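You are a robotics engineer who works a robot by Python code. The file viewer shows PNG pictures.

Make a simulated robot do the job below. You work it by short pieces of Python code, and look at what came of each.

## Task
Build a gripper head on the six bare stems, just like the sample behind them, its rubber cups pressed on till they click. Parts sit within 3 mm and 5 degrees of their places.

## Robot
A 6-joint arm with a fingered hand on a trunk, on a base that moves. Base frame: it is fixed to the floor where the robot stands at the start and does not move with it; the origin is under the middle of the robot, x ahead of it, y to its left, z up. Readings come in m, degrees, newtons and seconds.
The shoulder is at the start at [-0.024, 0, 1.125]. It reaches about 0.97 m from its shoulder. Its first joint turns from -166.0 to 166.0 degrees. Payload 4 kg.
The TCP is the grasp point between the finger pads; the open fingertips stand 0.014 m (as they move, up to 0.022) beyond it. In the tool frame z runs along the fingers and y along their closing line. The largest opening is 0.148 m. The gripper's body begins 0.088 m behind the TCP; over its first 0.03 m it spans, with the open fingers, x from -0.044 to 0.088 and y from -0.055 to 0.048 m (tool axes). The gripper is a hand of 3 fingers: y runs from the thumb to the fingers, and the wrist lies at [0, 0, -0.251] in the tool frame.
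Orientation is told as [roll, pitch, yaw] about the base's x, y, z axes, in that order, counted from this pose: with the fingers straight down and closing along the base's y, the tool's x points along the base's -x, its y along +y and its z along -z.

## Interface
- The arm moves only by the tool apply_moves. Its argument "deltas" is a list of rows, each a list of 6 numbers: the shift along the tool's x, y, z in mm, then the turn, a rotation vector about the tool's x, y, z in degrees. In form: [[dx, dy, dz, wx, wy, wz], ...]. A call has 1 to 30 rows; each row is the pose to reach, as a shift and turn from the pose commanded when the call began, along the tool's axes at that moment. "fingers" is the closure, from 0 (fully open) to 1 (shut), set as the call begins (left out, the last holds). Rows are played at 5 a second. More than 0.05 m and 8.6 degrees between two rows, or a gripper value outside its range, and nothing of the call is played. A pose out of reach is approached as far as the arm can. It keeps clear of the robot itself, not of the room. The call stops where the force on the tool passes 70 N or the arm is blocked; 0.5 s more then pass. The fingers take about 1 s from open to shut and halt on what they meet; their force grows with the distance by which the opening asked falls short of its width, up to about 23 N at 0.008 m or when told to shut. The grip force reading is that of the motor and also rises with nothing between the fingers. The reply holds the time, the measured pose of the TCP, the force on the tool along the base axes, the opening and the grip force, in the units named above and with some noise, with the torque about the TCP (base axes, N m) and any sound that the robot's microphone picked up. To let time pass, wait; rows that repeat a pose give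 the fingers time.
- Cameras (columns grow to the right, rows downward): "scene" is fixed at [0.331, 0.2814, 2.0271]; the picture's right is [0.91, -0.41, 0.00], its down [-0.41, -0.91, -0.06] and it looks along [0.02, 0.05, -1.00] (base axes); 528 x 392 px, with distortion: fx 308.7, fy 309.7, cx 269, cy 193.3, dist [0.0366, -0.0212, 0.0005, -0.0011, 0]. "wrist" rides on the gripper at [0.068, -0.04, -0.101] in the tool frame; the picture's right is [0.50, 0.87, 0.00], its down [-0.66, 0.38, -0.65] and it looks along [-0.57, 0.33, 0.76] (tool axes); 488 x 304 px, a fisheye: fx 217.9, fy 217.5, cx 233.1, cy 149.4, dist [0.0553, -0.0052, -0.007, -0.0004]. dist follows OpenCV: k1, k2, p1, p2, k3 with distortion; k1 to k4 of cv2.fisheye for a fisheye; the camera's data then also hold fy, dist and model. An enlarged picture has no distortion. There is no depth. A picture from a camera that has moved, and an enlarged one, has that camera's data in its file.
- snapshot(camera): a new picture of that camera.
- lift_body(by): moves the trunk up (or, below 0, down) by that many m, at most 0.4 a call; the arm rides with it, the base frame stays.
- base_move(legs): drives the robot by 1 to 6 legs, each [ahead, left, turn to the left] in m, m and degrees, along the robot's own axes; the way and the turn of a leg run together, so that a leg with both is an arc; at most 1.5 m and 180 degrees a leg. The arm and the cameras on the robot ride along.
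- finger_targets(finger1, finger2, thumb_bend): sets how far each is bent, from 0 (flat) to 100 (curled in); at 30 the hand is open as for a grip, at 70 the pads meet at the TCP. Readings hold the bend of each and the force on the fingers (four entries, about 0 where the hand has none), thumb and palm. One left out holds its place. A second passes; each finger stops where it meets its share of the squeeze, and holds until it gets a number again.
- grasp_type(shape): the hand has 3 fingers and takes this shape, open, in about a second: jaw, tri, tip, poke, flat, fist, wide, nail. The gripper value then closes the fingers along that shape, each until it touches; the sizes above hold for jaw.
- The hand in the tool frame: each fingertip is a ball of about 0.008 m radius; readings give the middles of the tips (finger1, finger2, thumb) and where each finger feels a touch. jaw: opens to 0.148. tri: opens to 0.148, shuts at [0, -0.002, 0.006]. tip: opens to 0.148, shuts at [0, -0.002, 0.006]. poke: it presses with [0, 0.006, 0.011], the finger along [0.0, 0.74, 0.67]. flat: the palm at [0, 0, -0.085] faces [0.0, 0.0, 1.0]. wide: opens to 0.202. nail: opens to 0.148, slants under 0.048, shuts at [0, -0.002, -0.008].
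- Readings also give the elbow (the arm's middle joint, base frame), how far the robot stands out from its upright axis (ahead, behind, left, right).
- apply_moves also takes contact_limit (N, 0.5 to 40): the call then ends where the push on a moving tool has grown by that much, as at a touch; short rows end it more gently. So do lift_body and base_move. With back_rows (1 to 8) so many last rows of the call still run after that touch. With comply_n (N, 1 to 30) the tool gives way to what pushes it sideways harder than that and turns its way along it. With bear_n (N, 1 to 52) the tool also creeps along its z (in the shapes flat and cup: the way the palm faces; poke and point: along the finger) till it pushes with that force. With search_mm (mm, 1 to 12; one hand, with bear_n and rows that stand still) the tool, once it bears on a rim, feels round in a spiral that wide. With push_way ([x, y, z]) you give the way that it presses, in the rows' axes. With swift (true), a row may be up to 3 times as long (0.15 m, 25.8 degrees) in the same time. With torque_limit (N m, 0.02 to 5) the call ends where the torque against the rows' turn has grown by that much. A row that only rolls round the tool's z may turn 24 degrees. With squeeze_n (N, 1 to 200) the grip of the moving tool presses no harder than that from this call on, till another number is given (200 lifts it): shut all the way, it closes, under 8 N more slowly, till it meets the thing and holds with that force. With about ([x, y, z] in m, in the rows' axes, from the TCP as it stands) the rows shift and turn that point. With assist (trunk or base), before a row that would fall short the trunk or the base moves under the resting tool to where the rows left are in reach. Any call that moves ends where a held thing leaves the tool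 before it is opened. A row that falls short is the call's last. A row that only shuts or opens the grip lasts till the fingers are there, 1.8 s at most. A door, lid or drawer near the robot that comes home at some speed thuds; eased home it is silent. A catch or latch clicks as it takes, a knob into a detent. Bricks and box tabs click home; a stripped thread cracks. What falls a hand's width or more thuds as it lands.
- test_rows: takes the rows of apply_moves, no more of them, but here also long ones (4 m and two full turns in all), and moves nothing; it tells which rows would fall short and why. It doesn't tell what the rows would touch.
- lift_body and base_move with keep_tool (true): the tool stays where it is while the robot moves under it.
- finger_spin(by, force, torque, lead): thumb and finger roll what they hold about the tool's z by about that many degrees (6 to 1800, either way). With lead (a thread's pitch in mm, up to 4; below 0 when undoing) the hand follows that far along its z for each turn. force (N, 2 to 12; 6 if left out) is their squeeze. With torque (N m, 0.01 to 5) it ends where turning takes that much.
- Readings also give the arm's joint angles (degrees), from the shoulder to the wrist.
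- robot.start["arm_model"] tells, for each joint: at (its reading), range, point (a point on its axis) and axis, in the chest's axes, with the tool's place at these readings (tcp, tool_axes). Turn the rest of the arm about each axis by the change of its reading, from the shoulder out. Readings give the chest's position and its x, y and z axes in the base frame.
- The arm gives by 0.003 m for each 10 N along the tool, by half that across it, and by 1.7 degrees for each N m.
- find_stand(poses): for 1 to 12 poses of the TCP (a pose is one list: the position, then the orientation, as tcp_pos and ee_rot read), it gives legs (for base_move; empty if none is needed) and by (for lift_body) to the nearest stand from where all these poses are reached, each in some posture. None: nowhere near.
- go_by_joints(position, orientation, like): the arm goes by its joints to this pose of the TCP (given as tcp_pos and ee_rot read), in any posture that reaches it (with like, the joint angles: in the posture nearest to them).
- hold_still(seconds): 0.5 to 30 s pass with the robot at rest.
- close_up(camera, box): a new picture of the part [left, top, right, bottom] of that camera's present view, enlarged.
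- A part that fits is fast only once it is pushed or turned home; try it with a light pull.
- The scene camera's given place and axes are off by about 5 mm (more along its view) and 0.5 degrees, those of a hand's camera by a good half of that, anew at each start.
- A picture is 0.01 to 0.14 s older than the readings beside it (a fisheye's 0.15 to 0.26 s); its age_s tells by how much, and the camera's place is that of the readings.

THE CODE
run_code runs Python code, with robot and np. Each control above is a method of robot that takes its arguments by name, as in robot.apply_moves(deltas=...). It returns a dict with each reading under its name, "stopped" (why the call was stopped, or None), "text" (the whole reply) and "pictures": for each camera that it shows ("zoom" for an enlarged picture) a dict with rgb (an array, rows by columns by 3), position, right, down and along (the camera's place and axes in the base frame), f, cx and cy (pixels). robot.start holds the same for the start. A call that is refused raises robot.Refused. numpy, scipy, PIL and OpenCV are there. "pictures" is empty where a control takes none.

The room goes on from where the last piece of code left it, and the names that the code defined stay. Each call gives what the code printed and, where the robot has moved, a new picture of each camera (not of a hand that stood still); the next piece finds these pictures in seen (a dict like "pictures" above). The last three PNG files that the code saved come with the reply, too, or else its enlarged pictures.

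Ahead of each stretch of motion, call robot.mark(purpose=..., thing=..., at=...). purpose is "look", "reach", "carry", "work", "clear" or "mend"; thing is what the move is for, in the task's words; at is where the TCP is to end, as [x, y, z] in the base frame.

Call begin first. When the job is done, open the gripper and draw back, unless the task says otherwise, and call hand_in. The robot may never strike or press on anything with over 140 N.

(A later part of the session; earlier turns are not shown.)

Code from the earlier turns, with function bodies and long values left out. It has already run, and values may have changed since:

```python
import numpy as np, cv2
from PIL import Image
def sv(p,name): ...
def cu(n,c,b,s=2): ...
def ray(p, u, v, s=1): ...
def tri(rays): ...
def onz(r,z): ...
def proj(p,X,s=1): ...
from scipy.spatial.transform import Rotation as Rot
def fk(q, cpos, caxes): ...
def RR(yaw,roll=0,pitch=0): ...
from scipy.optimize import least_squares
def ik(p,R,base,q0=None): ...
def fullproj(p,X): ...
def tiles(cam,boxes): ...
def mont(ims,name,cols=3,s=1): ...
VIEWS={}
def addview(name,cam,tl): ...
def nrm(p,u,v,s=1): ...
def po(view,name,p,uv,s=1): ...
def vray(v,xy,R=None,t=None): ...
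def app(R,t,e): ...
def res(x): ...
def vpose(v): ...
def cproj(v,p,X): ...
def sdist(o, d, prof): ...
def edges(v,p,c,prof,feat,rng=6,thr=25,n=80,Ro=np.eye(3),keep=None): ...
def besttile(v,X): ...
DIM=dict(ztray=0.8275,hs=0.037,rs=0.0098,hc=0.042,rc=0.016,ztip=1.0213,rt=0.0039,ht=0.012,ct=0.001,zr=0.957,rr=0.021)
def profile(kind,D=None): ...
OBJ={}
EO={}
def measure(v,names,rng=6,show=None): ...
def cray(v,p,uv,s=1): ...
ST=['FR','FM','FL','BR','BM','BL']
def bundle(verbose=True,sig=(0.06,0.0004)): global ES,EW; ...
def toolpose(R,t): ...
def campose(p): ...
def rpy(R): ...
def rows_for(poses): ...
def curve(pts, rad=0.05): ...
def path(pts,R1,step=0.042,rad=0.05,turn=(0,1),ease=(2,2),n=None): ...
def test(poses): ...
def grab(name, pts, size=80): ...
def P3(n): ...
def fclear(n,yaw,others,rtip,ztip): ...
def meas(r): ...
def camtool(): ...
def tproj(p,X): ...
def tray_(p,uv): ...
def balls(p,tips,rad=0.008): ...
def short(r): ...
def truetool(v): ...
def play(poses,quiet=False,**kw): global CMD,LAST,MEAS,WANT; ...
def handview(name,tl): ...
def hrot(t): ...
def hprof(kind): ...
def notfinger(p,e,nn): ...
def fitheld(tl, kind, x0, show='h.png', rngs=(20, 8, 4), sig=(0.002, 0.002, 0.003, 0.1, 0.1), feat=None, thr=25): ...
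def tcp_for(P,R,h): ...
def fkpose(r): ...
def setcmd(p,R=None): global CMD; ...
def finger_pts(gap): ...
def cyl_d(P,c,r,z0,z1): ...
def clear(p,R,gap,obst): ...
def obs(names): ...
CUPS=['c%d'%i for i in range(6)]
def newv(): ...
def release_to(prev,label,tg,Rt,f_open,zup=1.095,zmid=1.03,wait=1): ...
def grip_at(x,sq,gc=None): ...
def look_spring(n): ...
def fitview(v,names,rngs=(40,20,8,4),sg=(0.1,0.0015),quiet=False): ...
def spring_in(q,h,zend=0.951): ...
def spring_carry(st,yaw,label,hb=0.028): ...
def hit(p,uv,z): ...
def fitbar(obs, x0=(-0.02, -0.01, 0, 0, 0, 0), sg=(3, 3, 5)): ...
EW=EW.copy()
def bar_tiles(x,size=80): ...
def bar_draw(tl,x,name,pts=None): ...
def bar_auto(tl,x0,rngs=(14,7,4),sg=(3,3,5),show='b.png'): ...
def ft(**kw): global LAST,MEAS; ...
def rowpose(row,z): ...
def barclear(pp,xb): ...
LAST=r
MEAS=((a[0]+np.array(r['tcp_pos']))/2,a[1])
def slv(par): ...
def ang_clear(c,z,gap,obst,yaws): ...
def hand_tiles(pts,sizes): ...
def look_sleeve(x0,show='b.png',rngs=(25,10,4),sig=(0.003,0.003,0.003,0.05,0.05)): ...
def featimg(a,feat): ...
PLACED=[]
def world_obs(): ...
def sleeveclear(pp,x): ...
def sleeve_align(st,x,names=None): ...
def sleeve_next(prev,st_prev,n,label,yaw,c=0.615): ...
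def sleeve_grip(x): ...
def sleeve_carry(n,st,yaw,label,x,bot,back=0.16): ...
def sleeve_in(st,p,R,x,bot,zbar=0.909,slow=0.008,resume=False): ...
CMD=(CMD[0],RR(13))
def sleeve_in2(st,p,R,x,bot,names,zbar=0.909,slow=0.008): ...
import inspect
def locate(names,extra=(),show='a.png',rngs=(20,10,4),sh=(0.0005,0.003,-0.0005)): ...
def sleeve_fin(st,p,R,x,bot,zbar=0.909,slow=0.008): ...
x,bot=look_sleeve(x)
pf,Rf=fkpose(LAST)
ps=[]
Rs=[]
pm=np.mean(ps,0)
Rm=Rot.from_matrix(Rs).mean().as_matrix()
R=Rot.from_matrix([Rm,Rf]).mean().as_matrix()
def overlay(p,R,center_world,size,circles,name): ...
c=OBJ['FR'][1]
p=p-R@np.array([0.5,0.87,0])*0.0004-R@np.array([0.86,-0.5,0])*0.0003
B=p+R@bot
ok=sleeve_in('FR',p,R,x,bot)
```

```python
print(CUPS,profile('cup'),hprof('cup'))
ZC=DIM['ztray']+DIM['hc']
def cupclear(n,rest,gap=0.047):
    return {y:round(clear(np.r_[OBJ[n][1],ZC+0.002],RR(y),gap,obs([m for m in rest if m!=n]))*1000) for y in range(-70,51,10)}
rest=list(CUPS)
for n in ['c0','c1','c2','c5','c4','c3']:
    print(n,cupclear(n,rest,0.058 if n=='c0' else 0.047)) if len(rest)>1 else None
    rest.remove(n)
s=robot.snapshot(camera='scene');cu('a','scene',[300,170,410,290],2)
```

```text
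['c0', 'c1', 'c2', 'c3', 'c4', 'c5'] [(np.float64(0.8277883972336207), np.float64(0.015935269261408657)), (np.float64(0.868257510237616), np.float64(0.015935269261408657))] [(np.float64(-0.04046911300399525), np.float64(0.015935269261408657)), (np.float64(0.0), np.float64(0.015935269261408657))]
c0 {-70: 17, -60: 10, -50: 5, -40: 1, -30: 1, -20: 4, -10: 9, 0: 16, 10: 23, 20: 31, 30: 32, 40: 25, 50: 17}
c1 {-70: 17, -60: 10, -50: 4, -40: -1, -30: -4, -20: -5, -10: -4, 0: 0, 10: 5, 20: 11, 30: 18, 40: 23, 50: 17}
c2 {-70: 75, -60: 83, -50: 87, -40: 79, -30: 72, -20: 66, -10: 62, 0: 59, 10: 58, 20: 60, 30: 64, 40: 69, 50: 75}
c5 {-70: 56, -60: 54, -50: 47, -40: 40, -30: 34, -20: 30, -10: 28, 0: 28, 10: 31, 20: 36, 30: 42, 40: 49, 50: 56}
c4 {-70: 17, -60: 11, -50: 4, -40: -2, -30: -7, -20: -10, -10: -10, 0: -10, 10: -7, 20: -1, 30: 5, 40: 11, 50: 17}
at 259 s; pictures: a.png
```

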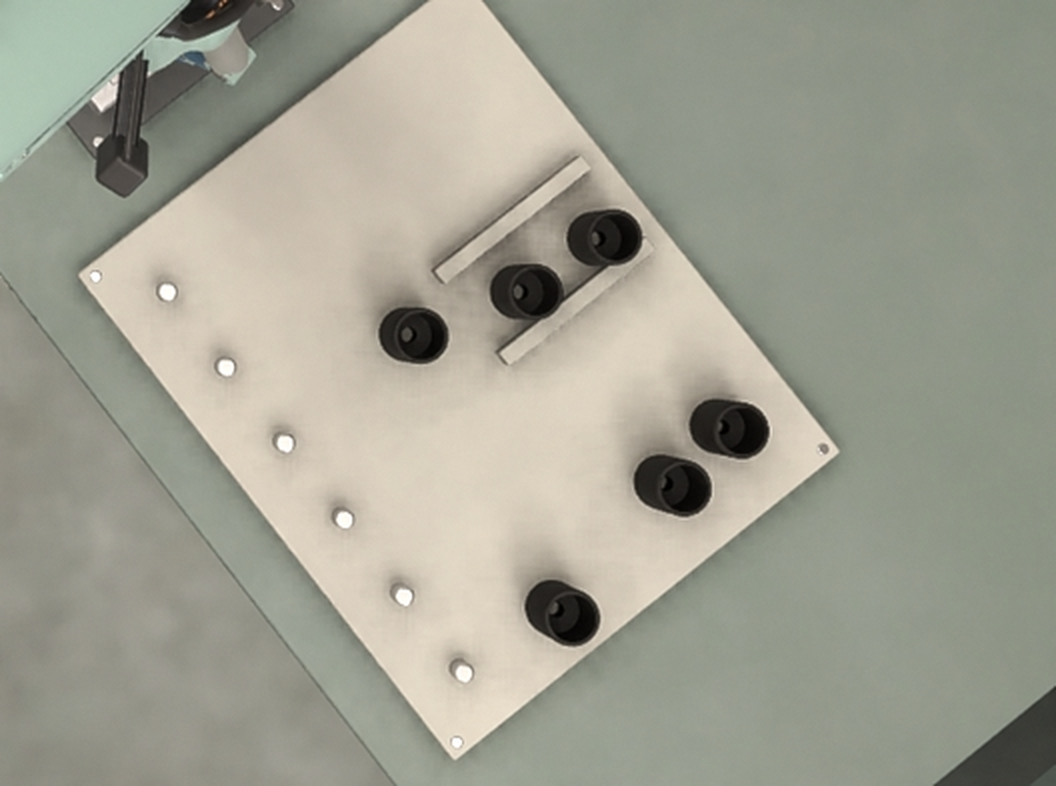

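```python
CLEFT=list(CUPS);CDONE=[]
def world_obs():
    o=[(OBJ[n][1],DIM['rr'],0.9,1.036) for n in ST]+[(OBJ[n][1],DIM['rc'],1.0,1.056) for n in CDONE]+[(OBJ[n][1],DIM['rc'],0.82,ZC) for n in CLEFT]
    o+=[(OBJ[n][1],0.035,0.82,0.91) for n in ST]
    return o
GC=np.array([0.0004,-0.0003,0.002])
def look_cup(x0,show='b.png',rngs=(25,10,4),sig=(0.003,0.003,0.003,0.05,0.05),size=130):
    T=hand_tiles([[0,0,x0[2]+0.014]],[size])
    x,bot=fitheld(T,'cup',x0,show=None,rngs=rngs,sig=sig,thr=12)
    p=T[0];im=cv2.resize((255*(p['rgb']/255.)**0.6).astype(np.uint8),None,fx=2,fy=2,interpolation=cv2.INTER_CUBIC);an=np.linspace(0,2*np.pi,50)
    for z,rr in hprof('cup'):
        q=(tproj(p,np.stack([rr*np.cos(an),rr*np.sin(an),z+0*an],1)@hrot(x[3:]).T+x[:3])+.5)*2-.5;cv2.polylines(im,[np.round(q*16).astype(np.int32)],False,(0,255,0),1,cv2.LINE_AA,4)
    Image.fromarray(im).save(show);return x,bot
print(hprof('sleeve')[:2],hprof('sleeve')[-1])
def cup_path(n,yaw,gap,zup=1.085):
    Rt=RR(yaw);tg=tcp_for([*OBJ[n][1],ZC],Rt,GC)
    a=CMD[0];u=np.r_[tg[:2]-a[:2],0];L=np.linalg.norm(u);u/=L
    pp=path([[*a[:2],zup],np.r_[tg[:2],zup-0.005]-u*0.12,[*tg[:2],0.95],tg],Rt,rad=0.04,turn=(0.15,0.75),ease=(2,3.5),step=0.038)
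    ob=world_obs();cl=[round(clear(p,R,gap,ob)*1000) for p,R in pp];print(cl)
    t=robot.test_rows(deltas=rows_for(pp))['text'];assert t.startswith('every row') and min(cl)>2,t
    return pp,tg
pp,tg=cup_path('c0',28,0.058)
robot.mark(purpose='clear',thing='sixth red sleeve',at=[float(CMD[0][0]),float(CMD[0][1]),1.085])
play([CMD],fingers=0.615);PLACED.append('FR')
robot.mark(purpose='reach',thing='first rubber cup',at=[float(v) for v in tg])
r=play(pp)
```

```text
[(np.float64(-0.12544413746485972), np.float64(0.015072310087948054)), (np.float64(-0.11561136944436745), np.float64(0.015072310087948054))] (np.float64(0.0), np.float64(0.022256273433036388))
[6, 23, 35, 43, 62, 80, 95, 114, 103, 76, 45, 22, 13, 13]
t 259.6 stop None | tcp [0.4701 0.3754 1.0268] [-0.09 -0.17 27.8 ] err mm [ 0.2 -2.4 -0.1] F [-0.1, 0.0, 0.2] T [0.04, 0.0, -0.01] gap 0.0578 grip 0.0 ff [0.0, 0.0, 0.1, 0.1, 0.0, 0.0]
  >> mean force: [-0.47, 0.0, 0.55]
t 262.8 stop None | tcp [0.5636 0.1455 0.8707] [-0.05 -0.04 27.78] err mm [ 0.4 -3.   0.4] F [-0.1, -0.1, -0.5] T [-0.01, 0.0, 0.02] gap 0.0579 grip 0.0 ff [0.0, 0.0, 0.0, 0.1, 0.1, 0.0]
at 263 s; pictures: scene, wrist
```

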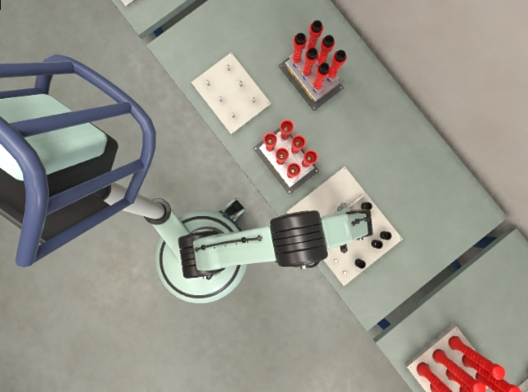

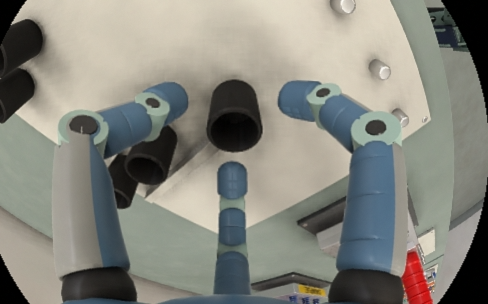

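```python
x,bot=look_cup(np.r_[GC,0,0],sig=(0.003,0.003,0.003,0.005,0.005))
print(LAST['fingertips'] if 'fingertips' in LAST else LAST.keys())
cu('a','scene',[245,120,333,195],2)
```

```text
cup top [1.71 0.41 2.58] bottom [-0.11  1.56 42.99] tilt [-1.64 -2.58] n 160 med 0.32
[[0.032, 0.0187, 0.0061], [-0.0312, 0.0177, 0.0054], [-0.0002, -0.0361, 0.0047]]
at 263 s; pictures: b.png, a.png
```

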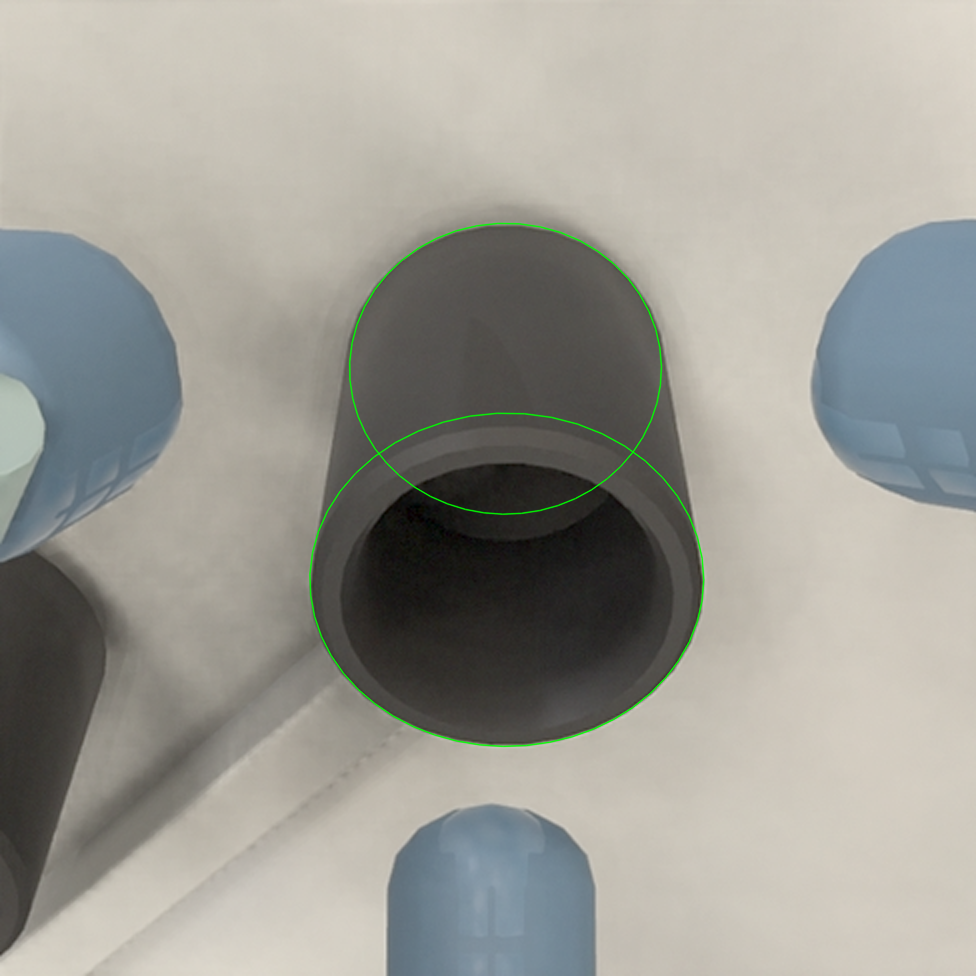

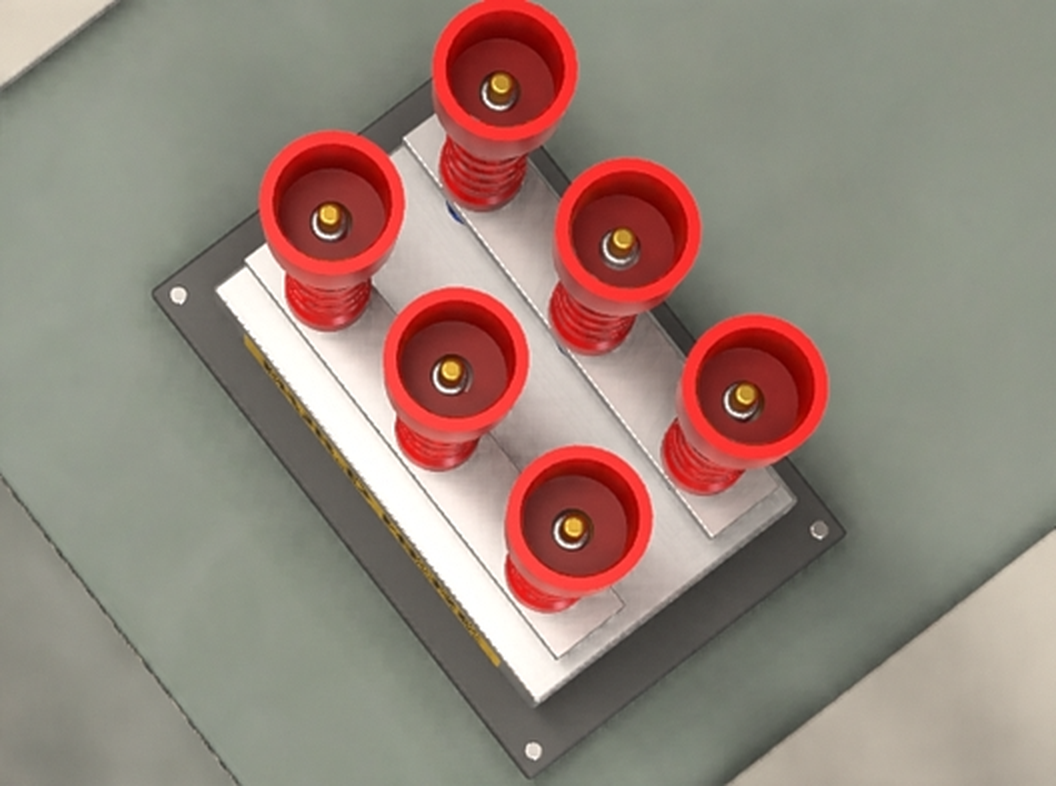

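```python
from scipy.ndimage import map_coordinates,gaussian_filter
Tc=hand_tiles([[0.001,0.001,0.02]],[84])[0];g=gaussian_filter(Tc['rgb'].astype(float).mean(2),0.7)
def ring(c,r,z,an,tilt=(0,0)): return np.stack([r*np.cos(an),r*np.sin(an),z+0*an],1)@hrot(np.array(tilt,float)).T+c
# silhouette by threshold
m=(g<95).astype(np.uint8);n_,lab=cv2.connectedComponents(m);u=tproj(Tc,np.array([[0.001,0.001,0.02]]))[0].astype(int);mk=(lab==lab[u[1],u[0]]).astype(np.uint8)
cs=max(cv2.findContours(mk,cv2.RETR_EXTERNAL,cv2.CHAIN_APPROX_NONE)[0],key=len)[:,0].astype(float)
sm=gaussian_filter(cs,(4,0),mode='wrap');tn=np.roll(sm,-2,0)-np.roll(sm,2,0);tn/=np.linalg.norm(tn,axis=1)[:,None];nr=np.c_[-tn[:,1],tn[:,0]]
E=[]
for a,b in zip(sm[::3],nr[::3]):
    s=np.arange(-5,5.01,0.25);v=map_coordinates(g,(a[None]+s[:,None]*b)[:,::-1].T,order=3);d=np.abs(np.gradient(v));k=d.argmax();w=d[max(0,k-6):k+7];E.append(a+b*(s[max(0,k-6):k+7]@w/w.sum()))
E=np.array(E)
def tray(p,E): 
    return (E[:,0:1]-p['cx'])/p['f']*np.array(p['right'])+(E[:,1:2]-p['cy'])/p['f']*np.array(p['down'])+np.array(p['along'])
Rc,tc=camtool();Rt0=toolpose(*campose(robot.snapshot(camera='wrist')['pictures']['wrist']))[1]
print(Tc['rgb'].shape,Tc['position'],len(E))
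im=cv2.resize((255*(Tc['rgb']/255.)**0.5).astype(np.uint8),None,fx=2,fy=2,interpolation=cv2.INTER_CUBIC)
for e in E: cv2.circle(im,tuple(np.round((e+.5)*2-.5).astype(int)),1,(255,0,255),-1)
Image.fromarray(im).save('a.png')
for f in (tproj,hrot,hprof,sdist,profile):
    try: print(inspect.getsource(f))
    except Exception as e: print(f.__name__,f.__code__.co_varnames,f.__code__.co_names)
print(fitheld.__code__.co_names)
```

```text
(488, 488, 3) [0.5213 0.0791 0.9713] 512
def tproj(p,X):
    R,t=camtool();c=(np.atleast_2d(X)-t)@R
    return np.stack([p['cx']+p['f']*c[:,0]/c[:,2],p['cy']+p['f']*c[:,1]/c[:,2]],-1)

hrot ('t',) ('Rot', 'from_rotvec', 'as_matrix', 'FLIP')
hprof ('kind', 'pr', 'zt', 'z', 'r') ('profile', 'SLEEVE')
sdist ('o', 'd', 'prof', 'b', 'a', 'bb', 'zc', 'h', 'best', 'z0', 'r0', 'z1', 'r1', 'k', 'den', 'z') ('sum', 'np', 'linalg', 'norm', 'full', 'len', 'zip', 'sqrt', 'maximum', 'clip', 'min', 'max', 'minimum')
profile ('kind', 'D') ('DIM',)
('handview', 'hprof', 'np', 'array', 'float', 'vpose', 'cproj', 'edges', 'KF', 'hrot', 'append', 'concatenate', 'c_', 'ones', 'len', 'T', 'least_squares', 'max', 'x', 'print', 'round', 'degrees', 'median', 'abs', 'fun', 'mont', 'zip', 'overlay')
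at 263 s; pictures: a.png
```

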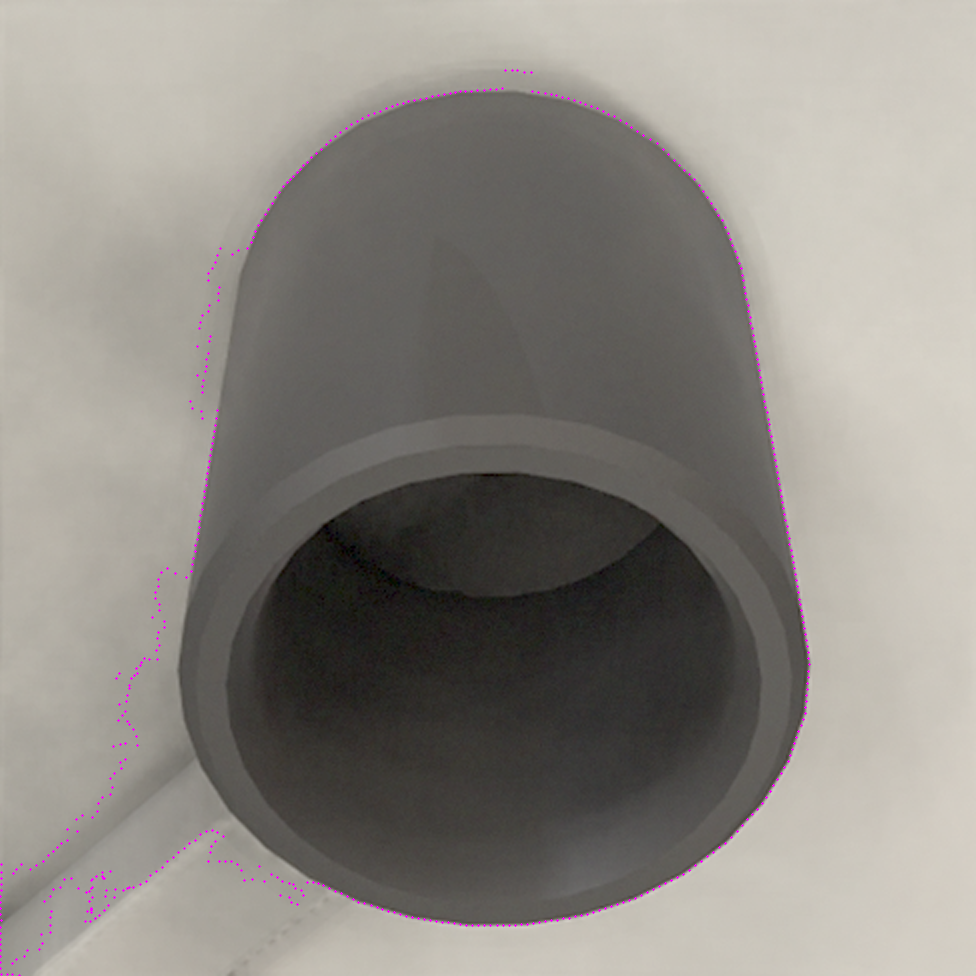

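```python
CP=dict(rc=0.016,h=0.0405,ct=0.001,ctz=0.001,cb=0.001,ri=0.0135)
AN=np.linspace(0,2*np.pi,180,endpoint=False)
def cup_curves(T,x,C):
    rg=[(0,C['rc']-C['ct']),(C['ctz'],C['rc']),(C['h']-C['cb'],C['rc']),(C['h'],C['rc']-C['cb'])]
    H=hrot(x[3:]);P=np.concatenate([tproj(T,np.stack([r*np.cos(AN),r*np.sin(AN),-d+0*AN],1)@H.T+x[:3]) for d,r in rg])
    from scipy.spatial import ConvexHull
    hl=ConvexHull(P);I=tproj(T,np.stack([C['ri']*np.cos(AN),C['ri']*np.sin(AN),0*AN],1)@H.T+x[:3]);O=P[:len(AN)]
    return hl,ConvexHull(I),ConvexHull(O)
def hdist(h,E): return (E@h.equations[:,:2].T+h.equations[:,2]).max(1)
def hsample(h,step=7):
    V=h.points[h.vertices];V=np.r_[V,V[:1]];s=np.r_[0,np.cumsum(np.linalg.norm(np.diff(V,axis=0),axis=1))];q=np.arange(0,s[-1],step)
    P=np.c_[np.interp(q,s,V[:,0]),np.interp(q,s,V[:,1])];k=(P@h.equations[:,:2].T+h.equations[:,2]).argmax(1);return P,h.equations[k,:2]
def esearch(g,P,N,rng,thr):
    s=np.arange(-rng,rng+.01,0.5);E=[]
    for a,b in zip(P,N):
        q=a[None]+s[:,None]*b
        if q.min()<2 or q.max()>g.shape[0]-3: continue
        v=map_coordinates(g,q[:,::-1].T,order=1);d=np.gradient(v)*2;k=d.argmax()
        if d[k]<thr or k in (0,len(s)-1): continue
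        lo,hi=max(0,k-3),k+4;w=np.clip(d[lo:hi],0,None);E.append(a+b*(s[lo:hi]@w/w.sum()))
    return np.array(E).reshape(-1,2)
def fitcup(T,x0,C=None,free=(),rngs=(20,10,5,3),sig=(0.003,0.003,0.003,0.05,0.05),show='b.png',quiet=False):
    C=dict(C or CP);g=gaussian_filter(np.log(T['rgb'].astype(float).max(2)+12),0.9);x0=np.array(x0,float);z=np.r_[x0,[C[k] for k in free]];z0=z.copy();sg=np.r_[sig,[0.003]*len(free)]
    for rng in rngs:
        C.update(dict(zip(free,z[5:])));h,hi,ho=cup_curves(T,z[:5],C)
        E1=esearch(g,*hsample(h),rng,0.06);P,N=hsample(hi);k=N[:,1]<0.1;E2=esearch(g,P[k],N[k],min(rng,10),0.035);fs=max(0.6,rng/5)
        def f(z):
            Cc=dict(C);Cc.update(dict(zip(free,z[5:])));h,hi,ho=cup_curves(T,z[:5],Cc)
            r=np.r_[hdist(h,E1),hdist(hi,E2)]/fs
            return np.r_[np.sign(r)*np.sqrt(np.log1p(r*r))*0.5,(z-z0)/sg]
        s=least_squares(f,z+1e-7,x_scale=np.r_[[0.001]*3,0.02,0.02,[0.001]*len(free)],diff_step=None);z=s.x
    C.update(dict(zip(free,z[5:])));x=z[:5];bot=x[:3]+hrot(x[3:])@np.array([0,0,-C['h']]);h,hi,ho=cup_curves(T,x,C)
    if not quiet: print('cup top',(x[:3]*1000).round(2),'bottom',(bot*1000).round(2),'tilt',np.degrees(x[3:]).round(2),'n',len(E1),len(E2),'med px',np.median(np.abs(np.r_[hdist(h,E1),hdist(hi,E2)])).round(2),{k:round(C[k]*1000,2) for k in free})
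    if show:
        im=cv2.resize((255*(T['rgb']/255.)**0.55).astype(np.uint8),None,fx=1.5,fy=1.5,interpolation=cv2.INTER_CUBIC)
        for hh in (h,hi,ho): cv2.polylines(im,[np.round(((hh.points[hh.vertices]+.5)*1.5-.5)*16).astype(np.int32)],True,(0,255,0),1,cv2.LINE_AA,4)
        for e in np.r_[E1,E2]: cv2.circle(im,tuple(np.round((e+.5)*1.5-.5).astype(int)),1,(255,0,255),-1)
        Image.fromarray(im).save(show)
    return x,bot,C
xx,bb,C=fitcup(Tc,[0.001,0.001,0.002,0,0],free=('h','ct','ctz','cb','ri'),sig=(0.003,0.003,0.003,0.0005,0.0005))
xx,bb,C2=fitcup(Tc,[0.001,0.001,0.002,0,0],free=('rc','h','ct','ctz','cb','ri'),sig=(0.003,0.003,0.0002,0.0005,0.0005),show=None)
```

```text
cup top [0.89 0.95 1.86] bottom [ 0.89  0.96 41.8 ] tilt [-0.01  0.01] n 170 53 med px 0.11 {'h': np.float64(39.93), 'ct': np.float64(1.02), 'ctz': np.float64(1.15), 'cb': np.float64(1.57), 'ri': np.float64(13.49)}
cup top [0.8 1.  2. ] bottom [ 0.81  1.01 41.96] tilt [-0.01  0.01] n 170 53 med px 0.11 {'rc': np.float64(16.02), 'h': np.float64(39.96), 'ct': np.float64(1.03), 'ctz': np.float64(1.15), 'cb': np.float64(1.54), 'ri': np.float64(13.51)}
at 263 s; pictures: b.png
```

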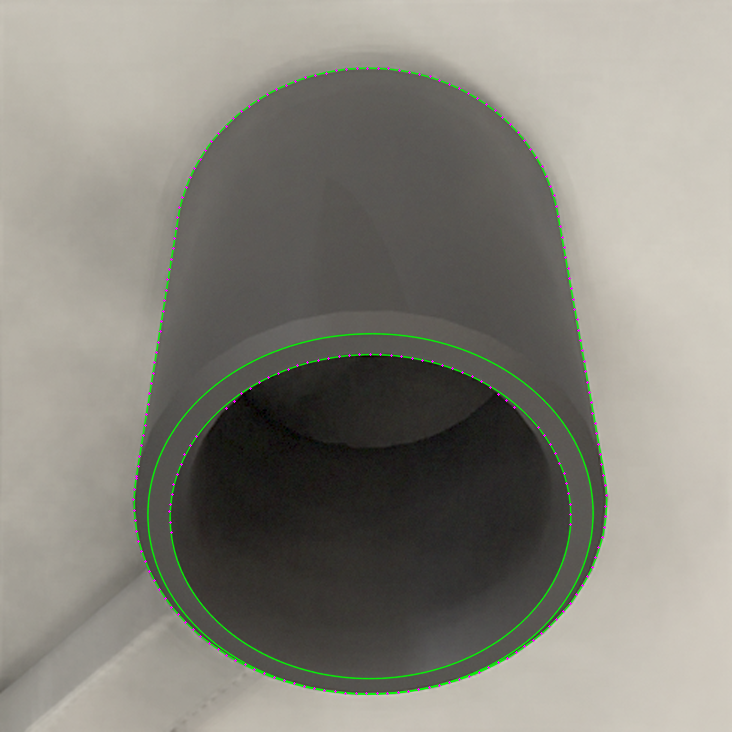

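```python
CP.update(h=0.040,ct=0.00102,ctz=0.00115,cb=0.00155,ri=0.0135)
for d in (0.026,0.028,0.030,0.032,0.034,0.036):
    print(d,(tproj(Tc,np.stack([0.0135*np.cos(AN),0.0135*np.sin(AN),d+0*AN],1)+xx[:3])[:,1].max()*1.5).round(1),end='; ')
def look_cup(x0,show='b.png',**k):
    T=hand_tiles([[x0[0],x0[1],x0[2]+0.018]],[84])[0]
    x,bot,C=fitcup(T,x0,show=show,**k);return x,bot
P=(CMD[0]+CMD[1]@np.r_[xx[:2]-GC[:2],0],CMD[1])
r=play([P]*3,fingers=0.735)
r=play([CMD],fingers=1.0,squeeze_n=7.9)
x,bot=look_cup([0.0004,-0.0003,0.001,0,0]);print(r['fingertips'])
```

```text
0.026 472.3; 0.028 458.7; 0.03 445.3; 0.032 432.2; 0.034 419.4; 0.036 406.8; t 263.8 stop None | tcp [0.5608 0.1473 0.8722] [-0.09 -0.18 27.79] err mm [-1.4 -2.2  2. ] F [-0.3, 0.4, 0.1] T [0.0, -0.01, 0.0] gap 0.04 grip 0.0 ff [0.0, 0.0, 0.0, 0.1, 0.0, 0.1]
  >> mean force: [0.06, 0.02, 0.12]
t 264.7 stop None | tcp [0.5607 0.1473 0.8723] [-0.08 -0.17 27.78] err mm [-1.5 -2.2  2.1] F [-0.1, 0.4, 1.0] T [0.02, 0.01, 0.03] gap 0.0276 grip 5.4 ff [2.2, 2.6, 0.0, 0.1, 2.8, 0.1]
  >> mean force: [0.02, -0.22, 0.77] / touch: [[0.0115, 0.0081, 0.0065], [-0.0125, 0.0074, 0.0056], [-0.0021, -0.0161, 0.0068]]
cup top [-0.18 -0.35  0.87] bottom [-0.16 -0.37 40.87] tilt [0.02 0.03] n 135 53 med px 0.15 {}
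[[0.0183, 0.0102, 0.0059], [-0.0189, 0.0107, 0.0058], [0.0002, -0.0223, 0.0066]]
at 265 s; pictures: scene, wrist, b.png
```

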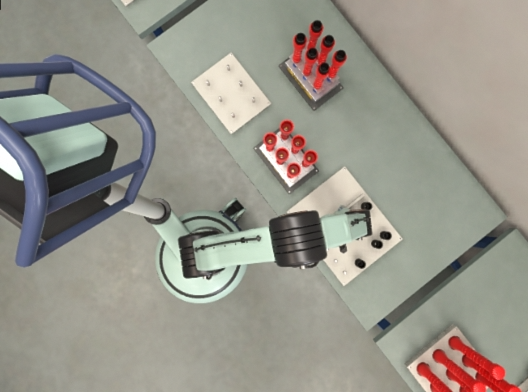

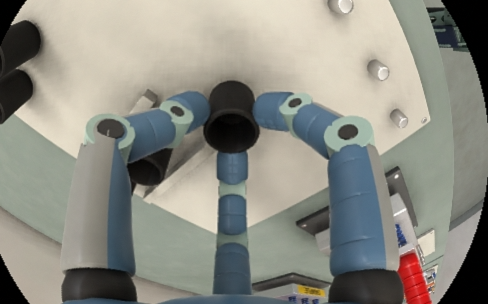

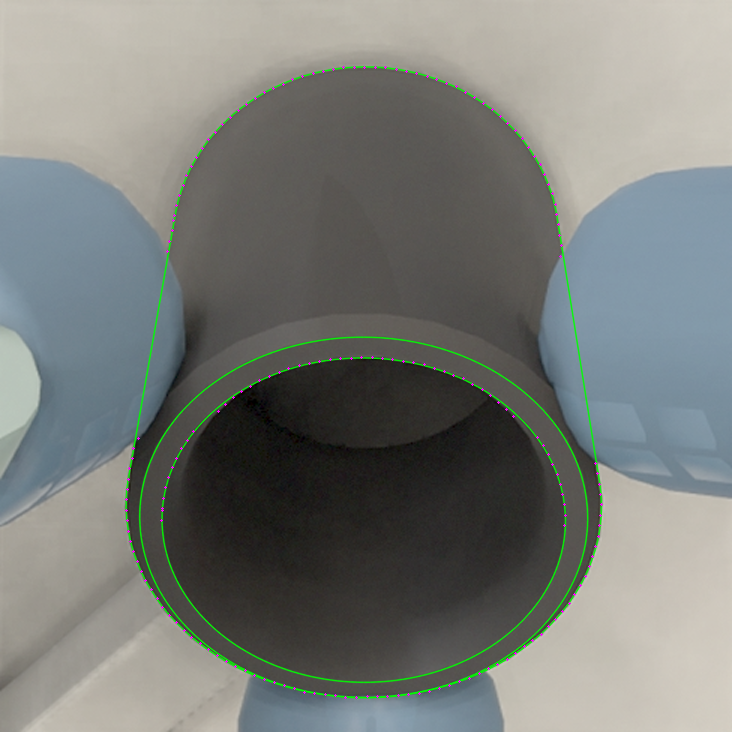

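```python
def heldclear(pp,bot,skip=0):
    ob=world_obs();out=[]
    an=np.linspace(0,2*np.pi,16,endpoint=False);Q=np.stack([bot[0]+0.016*np.cos(an),bot[1]+0.016*np.sin(an),bot[2]+0*an],1)
    for p,R in pp:
        P=Q@R.T+p;out.append(round(1000*min(min(cyl_d(P,*o).min() for o in ob),clear(p,R,0.03,ob))))
    return out
def cup_carry(n,st,yaw,label,bot,zh=1.066,**kw):
    if n in CLEFT: CLEFT.remove(n)
    Rt=RR(yaw);tg=tcp_for([*OBJ[st][1],zh],Rt,bot)
    a=CMD[0];u=np.r_[tg[:2]-a[:2],0];L=np.linalg.norm(u);u/=L;zt=max(tg[2],1.074+bot[2])
    back=0.07+max(0,(OBJ[st][1]-OBJ['FR'][1])@u[:2],(OBJ[st][1]-OBJ['BR'][1])@u[:2])
    pts=[[*a[:2],a[2]+0.07],np.r_[tg[:2],zt]-u*back,tg]
    pp=path(pts,Rt,rad=0.06,turn=(0.15,0.9),ease=(3,3.5),step=0.038);cl=heldclear(pp,bot);print(cl)
    t=robot.test_rows(deltas=rows_for(pp))['text']
    assert t.startswith('every row') and min(cl[2:])>9 and min(cl)>3,t
    robot.mark(purpose='carry',thing=label,at=[float(tg[0]),float(tg[1]),1.06])
    return play(pp,**kw)
r=cup_carry('c0','BL',28,'first rubber cup',bot)
x,bot=look_cup(x)
v,T,p,R=locate(['BL','BM','FL','FM','BR','FR'],rngs=(25,12,6,4))
B=p+R@bot;print('correction',(OBJ['BL'][1]-B[:2])*1000,B[2])
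```

```text
[36, 39, 49, 77, 109, 98, 82, 70, 49, 35, 35, 34, 32, 31, 30, 30]
t 268.3 stop None | tcp [0.5073 0.5114 1.1088] [-0.19 -0.07 27.77] err mm [-0.8 -2.1  1.9] F [0.7, -0.3, -0.7] T [0.02, -0.01, 0.0] gap 0.0263 grip 5.8 ff [4.2, 6.0, 0.1, 0.1, 5.2, 0.0]
  >> touch: [[0.0122, 0.008, 0.0044], [-0.0129, 0.0079, 0.0056], [-0.0017, -0.0154, 0.0063]]
cup top [ 0.95 -0.74 -1.34] bottom [ 0.54  0.93 38.62] tilt [-2.4  -0.59] n 108 19 med px 0.34 {}
w42 [-0. -0.  0.] base shift mm [ 0.57  0.5  -0.11] med 0.25
Traceback (most recent call last):
  File "code123", line 21, in <module>
    v,T,p,R=locate(['BL','BM','FL','FM','BR','FR'],rngs=(25,12,6,4))
            ~~~~~~^^^^^^^^^^^^^^^^^^^^^^^^^^^^^^^^^^^^^^^^^^^^^^^^^^
  File "code104", line 7, in locate
    fitview(v,names,rngs=rngs,sg=(0.1,0.003));measure(v,names,rng=4,show=show)
                                              ~~~~~~~^^^^^^^^^^^^^^^^^^^^^^^^^
  File "code115", line 10, in overlay
    T=hand_tiles([R.T@(np.array(center_world)-p)],[size])[0]
                  ^^^
AttributeError: 'dict' object has no attribute 'T'
at 268 s; pictures: scene, wrist, b.png
```

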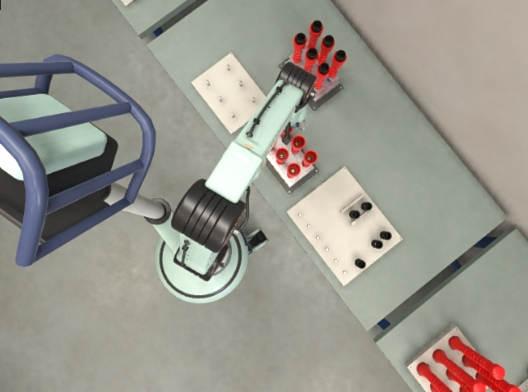

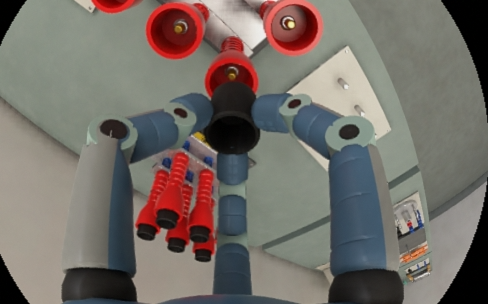

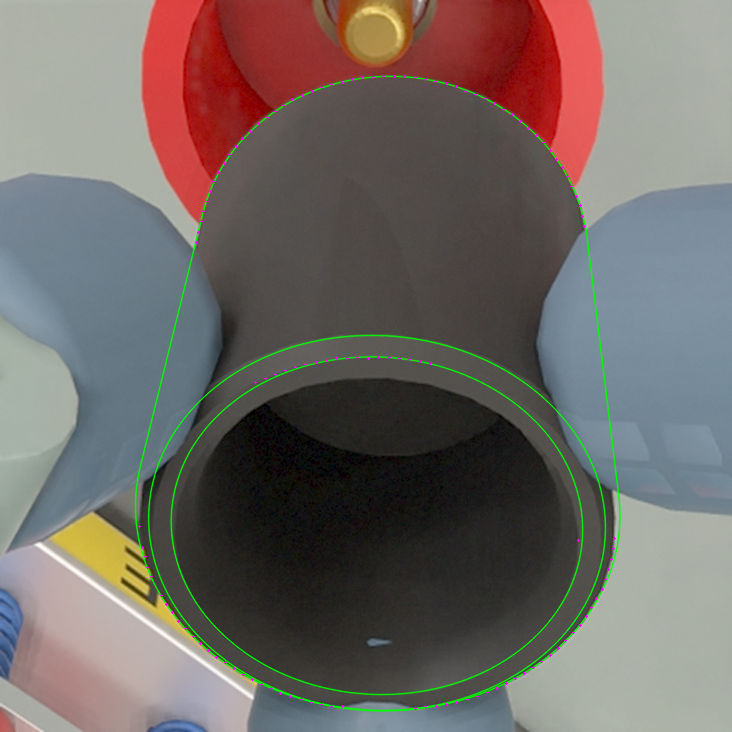

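```python
src=inspect.getsource(fitcup).replace('min(rng,10)','rng');exec(src)
def locate(names,extra=(),show='a.png',rngs=(25,12,6,4),sh=(0.0005,0.003,-0.0005)):
    v=newv();T=grab(v,list(extra)+[P3(n) for n in names])
    Rb,tb=app(VIEWS[v]['R'],VIEWS[v]['t'],EW)
    VIEWS[v]['e']=np.r_[0,0,0,Rb.T@np.array(sh)]
    fitview(v,names,rngs=rngs,sg=(0.1,0.003));measure(v,names,rng=4)
    p,R=truetool(v);print(' true',p,rpy(R).round(2),'vs cmd',((p-CMD[0])*1000).round(1),'vs fk',((p-fkpose(LAST)[0])*1000).round(1),'seen',[n for n in names if (v,n) in EO])
    if show:
        ims=[];an=np.linspace(0,2*np.pi,40)
        for n in names:
            if (v,n) not in EO: continue
            c=np.r_[OBJ[n][1],0];t=hand_tiles([R.T@(c+[0,0,1.015]-p)],[60])[0];im=t['rgb'].copy()
            for z,rr in profile('tip'):
                P=c+np.stack([rr*np.cos(an),rr*np.sin(an),z+0*an],1);q=tproj(t,(P-p)@R);cv2.polylines(im,[np.round(q*16).astype(np.int32)],False,(0,255,0),1,cv2.LINE_AA,4)
            cv2.putText(im,n,(5,20),0,0.7,(255,255,0),2);ims.append(im)
        mont(ims,show,3)
    return v,T,p,R
x,bot=look_cup([0.0,0.0,-0.001,0,0],rngs=(24,12,6,3))
v,T,p,R=locate(['BL','BM','FL','FM'])
B=p+R@bot;print('correction',(OBJ['BL'][1]-B[:2])*1000,B[2])
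```

```text
cup top [-0.91  0.29  0.24] bottom [ 0.27  1.09 40.22] tilt [-1.14  1.69] n 118 51 med px 0.23 {}
w43 [-0.   -0.    0.01] base shift mm [ 0.56  0.51 -0.13] med 0.25
 true [0.5067 0.5126 1.1094] [-0.18 -0.04 27.74] vs cmd [-1.4 -0.9  2.5] vs fk [0.3 1.5 1.2] seen ['BL', 'BM', 'FL']
correction [ 2.3344 -0.0457] 1.069173791983471
at 268 s; pictures: b.png, a.png
```

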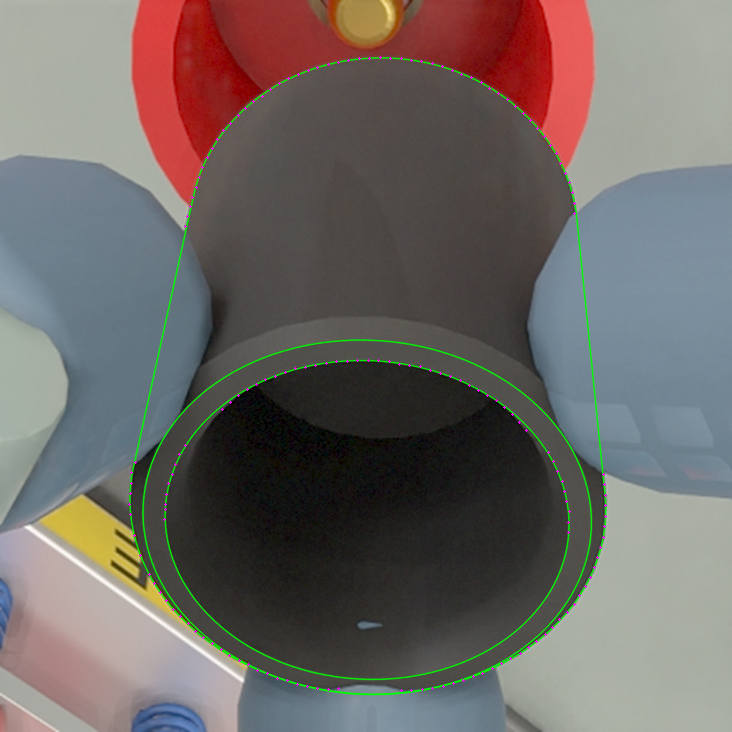

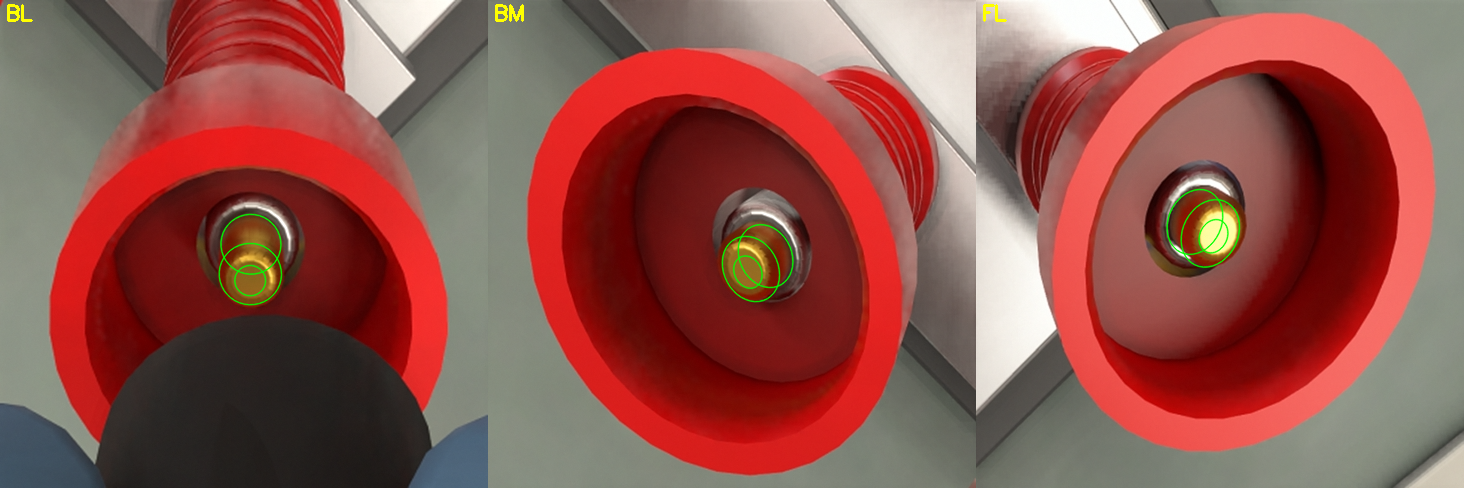

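```python
def tipzoom(p,R,names,name='a.png',half=70,s=3):
    ims=[];an=np.linspace(0,2*np.pi,40)
    for n in names:
        c=np.r_[OBJ[n][1],0];t=hand_tiles([R.T@(c+[0,0,1.015]-p)],[60])[0]
        u=tproj(t,(c+[0,0,1.016]-p)@R)[0];a,b=np.clip(np.round(u-half).astype(int),0,488-2*half)
        im=cv2.resize(t['rgb'][b:b+2*half,a:a+2*half],None,fx=s,fy=s,interpolation=cv2.INTER_CUBIC)
        for z,rr in [(1.0202,0.0026),(1.019,0.0038)]:
            P=c+np.stack([rr*np.cos(an),rr*np.sin(an),z+0*an],1);q=(tproj(t,(P-p)@R)-[a,b]+.5)*s-.5;cv2.polylines(im,[np.round(q*16).astype(np.int32)],False,(0,255,0),1,cv2.LINE_AA,4)
        cv2.putText(im,n,(5,20),0,0.7,(255,255,0),2);ims.append(im)
    mont(ims,name,3)
tipzoom(p,R,['BL','BM','FL'])
Ts=tiles('wrist',[[130,165,220,265]])[0];Image.fromarray(Ts['rgb']).resize((Ts['rgb'].shape[1]*2,Ts['rgb'].shape[0]*2),Image.LANCZOS).save('b.png');print(Ts['rgb'].shape)
```

```text
(488, 488, 3)
at 268 s; pictures: a.png, b.png
```

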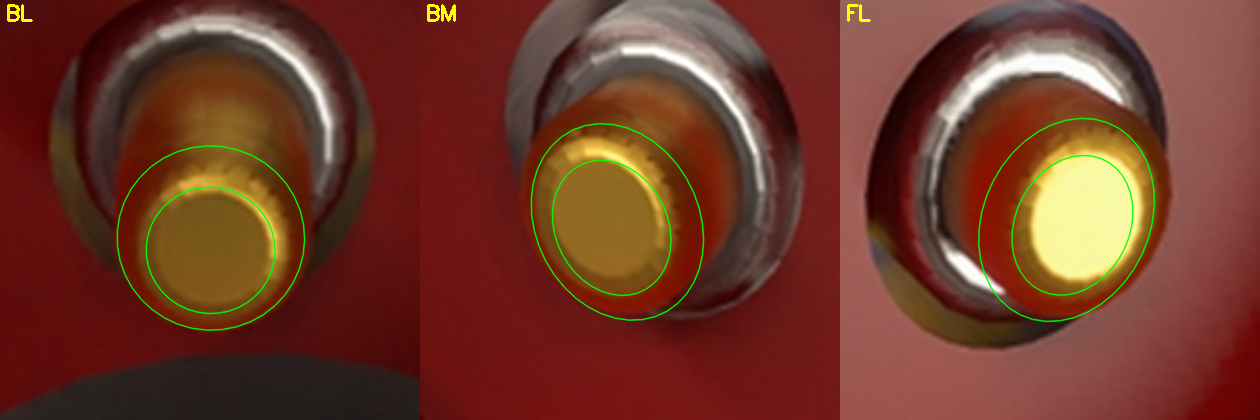

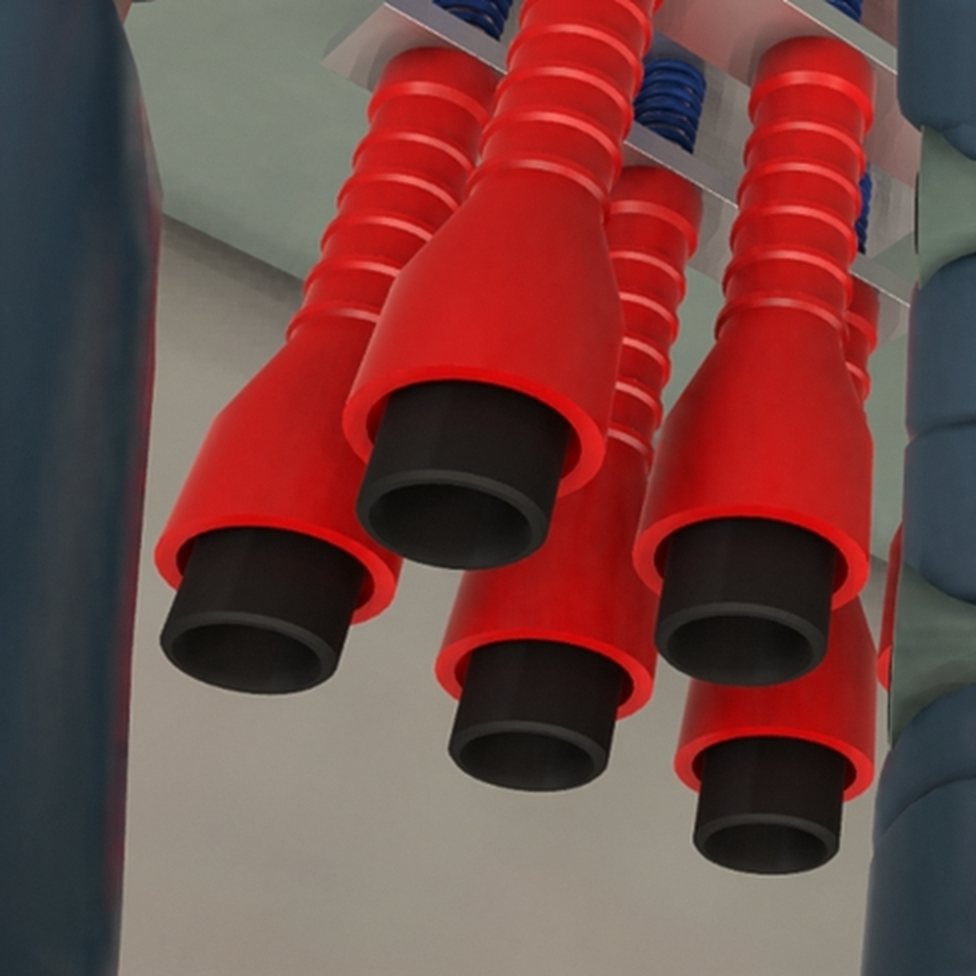

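```python
Rc,tc=camtool();cw=p+R@tc;Rw=R@Rc
def wray(T,u): 
    # zoom pictures carry their own axes
    d=(u[0]-T['cx'])/T['f']*np.array(T['right'])+(u[1]-T['cy'])/T['f']*np.array(T['down'])+np.array(T['along']);return d
for (a,b,wa,wb) in [((474,437),(453,519),263,193),((750,562),(742,642),235,173),((545,676),(529,754),220,162),((275,567),(249,649),240,178)]:
    a=(np.array(a)+.5)/2-.5;b=(np.array(b)+.5)/2-.5
    d=wray(Ts,a);s=(1.0355-cw[2])/d[2];A=cw+s*d;e=wray(Ts,b);t=(A-cw)[:2]@e[:2]/(e[:2]@e[:2]);Bp=cw+t*e
    print(A.round(4),(Bp-A).round(4),'rim dia',round(wa/2/Ts['f']*s*1000,1),'cup dia',round(wb/2/Ts['f']*t*1000,1))
```

```text
[0.6998 0.6341 1.0355] [-0.0001  0.0001  0.0155] rim dia 46.3 cup dia 32.7
[0.6858 0.6944 1.0355] [-0.0003  0.0003  0.0156] rim dia 45.1 cup dia 32.0
[0.7518 0.7092 1.0355] [-0.0001  0.0001  0.0159] rim dia 46.1 cup dia 32.8
[0.7648 0.6474 1.0355] [-0.0002  0.0003  0.016 ] rim dia 46.3 cup dia 33.1
at 268 s; pictures: none, as the robot has not moved
```

```python
robot.mark(purpose='carry',thing='first rubber cup',at=[0.509,0.512,1.05])
setcmd(p,R=RR(28) if False else CMD[1])
B=p+R@bot;q=p+np.r_[OBJ['BL'][1]-B[:2],0];h=B[2]-1.0235
r=play([(q+[0,0,-k*h],CMD[1]) for k in (0.15,0.45,0.75,0.93,1.0)])
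x,bot=look_cup(x,rngs=(15,8,4,3))
v,T,p,R=locate(['BM','FL','FM'],show=None)
B=p+R@bot;print('correction',(OBJ['BL'][1]-B[:2])*1000,B[2])
tipzoom(p,R,['BM','FL'])
```

```text
t 269.8 stop None | tcp [0.5107 0.5105 1.0623] [-0.06 -0.1  27.82] err mm [ 1.6 -2.  -1.4] F [-0.8, 0.1, -0.4] T [-0.01, 0.0, -0.02] gap 0.0271 grip 5.7 ff [4.3, 6.3, 0.0, 0.1, 5.3, 0.0]
  >> touch: [[0.012, 0.0089, 0.0057], [-0.0133, 0.0077, 0.0045], [-0.0016, -0.0158, 0.0066]]
cup top [-0.51  0.38  0.04] bottom [-0.14  1.64 40.02] tilt [-1.8   0.52] n 85 50 med px 0.24 {}
w44 [-0.   -0.    0.01] base shift mm [0.14 1.96 0.48] med 0.34
 true [0.5109 0.5129 1.0633] [-0.01 -0.11 27.83] vs cmd [ 1.8  0.4 -0.4] vs fk [1.  2.8 1.1] seen ['BM', 'FL']
correction [-1.8854 -1.2046] 1.0232817285983815
at 270 s; pictures: scene, wrist, b.png, a.png
```

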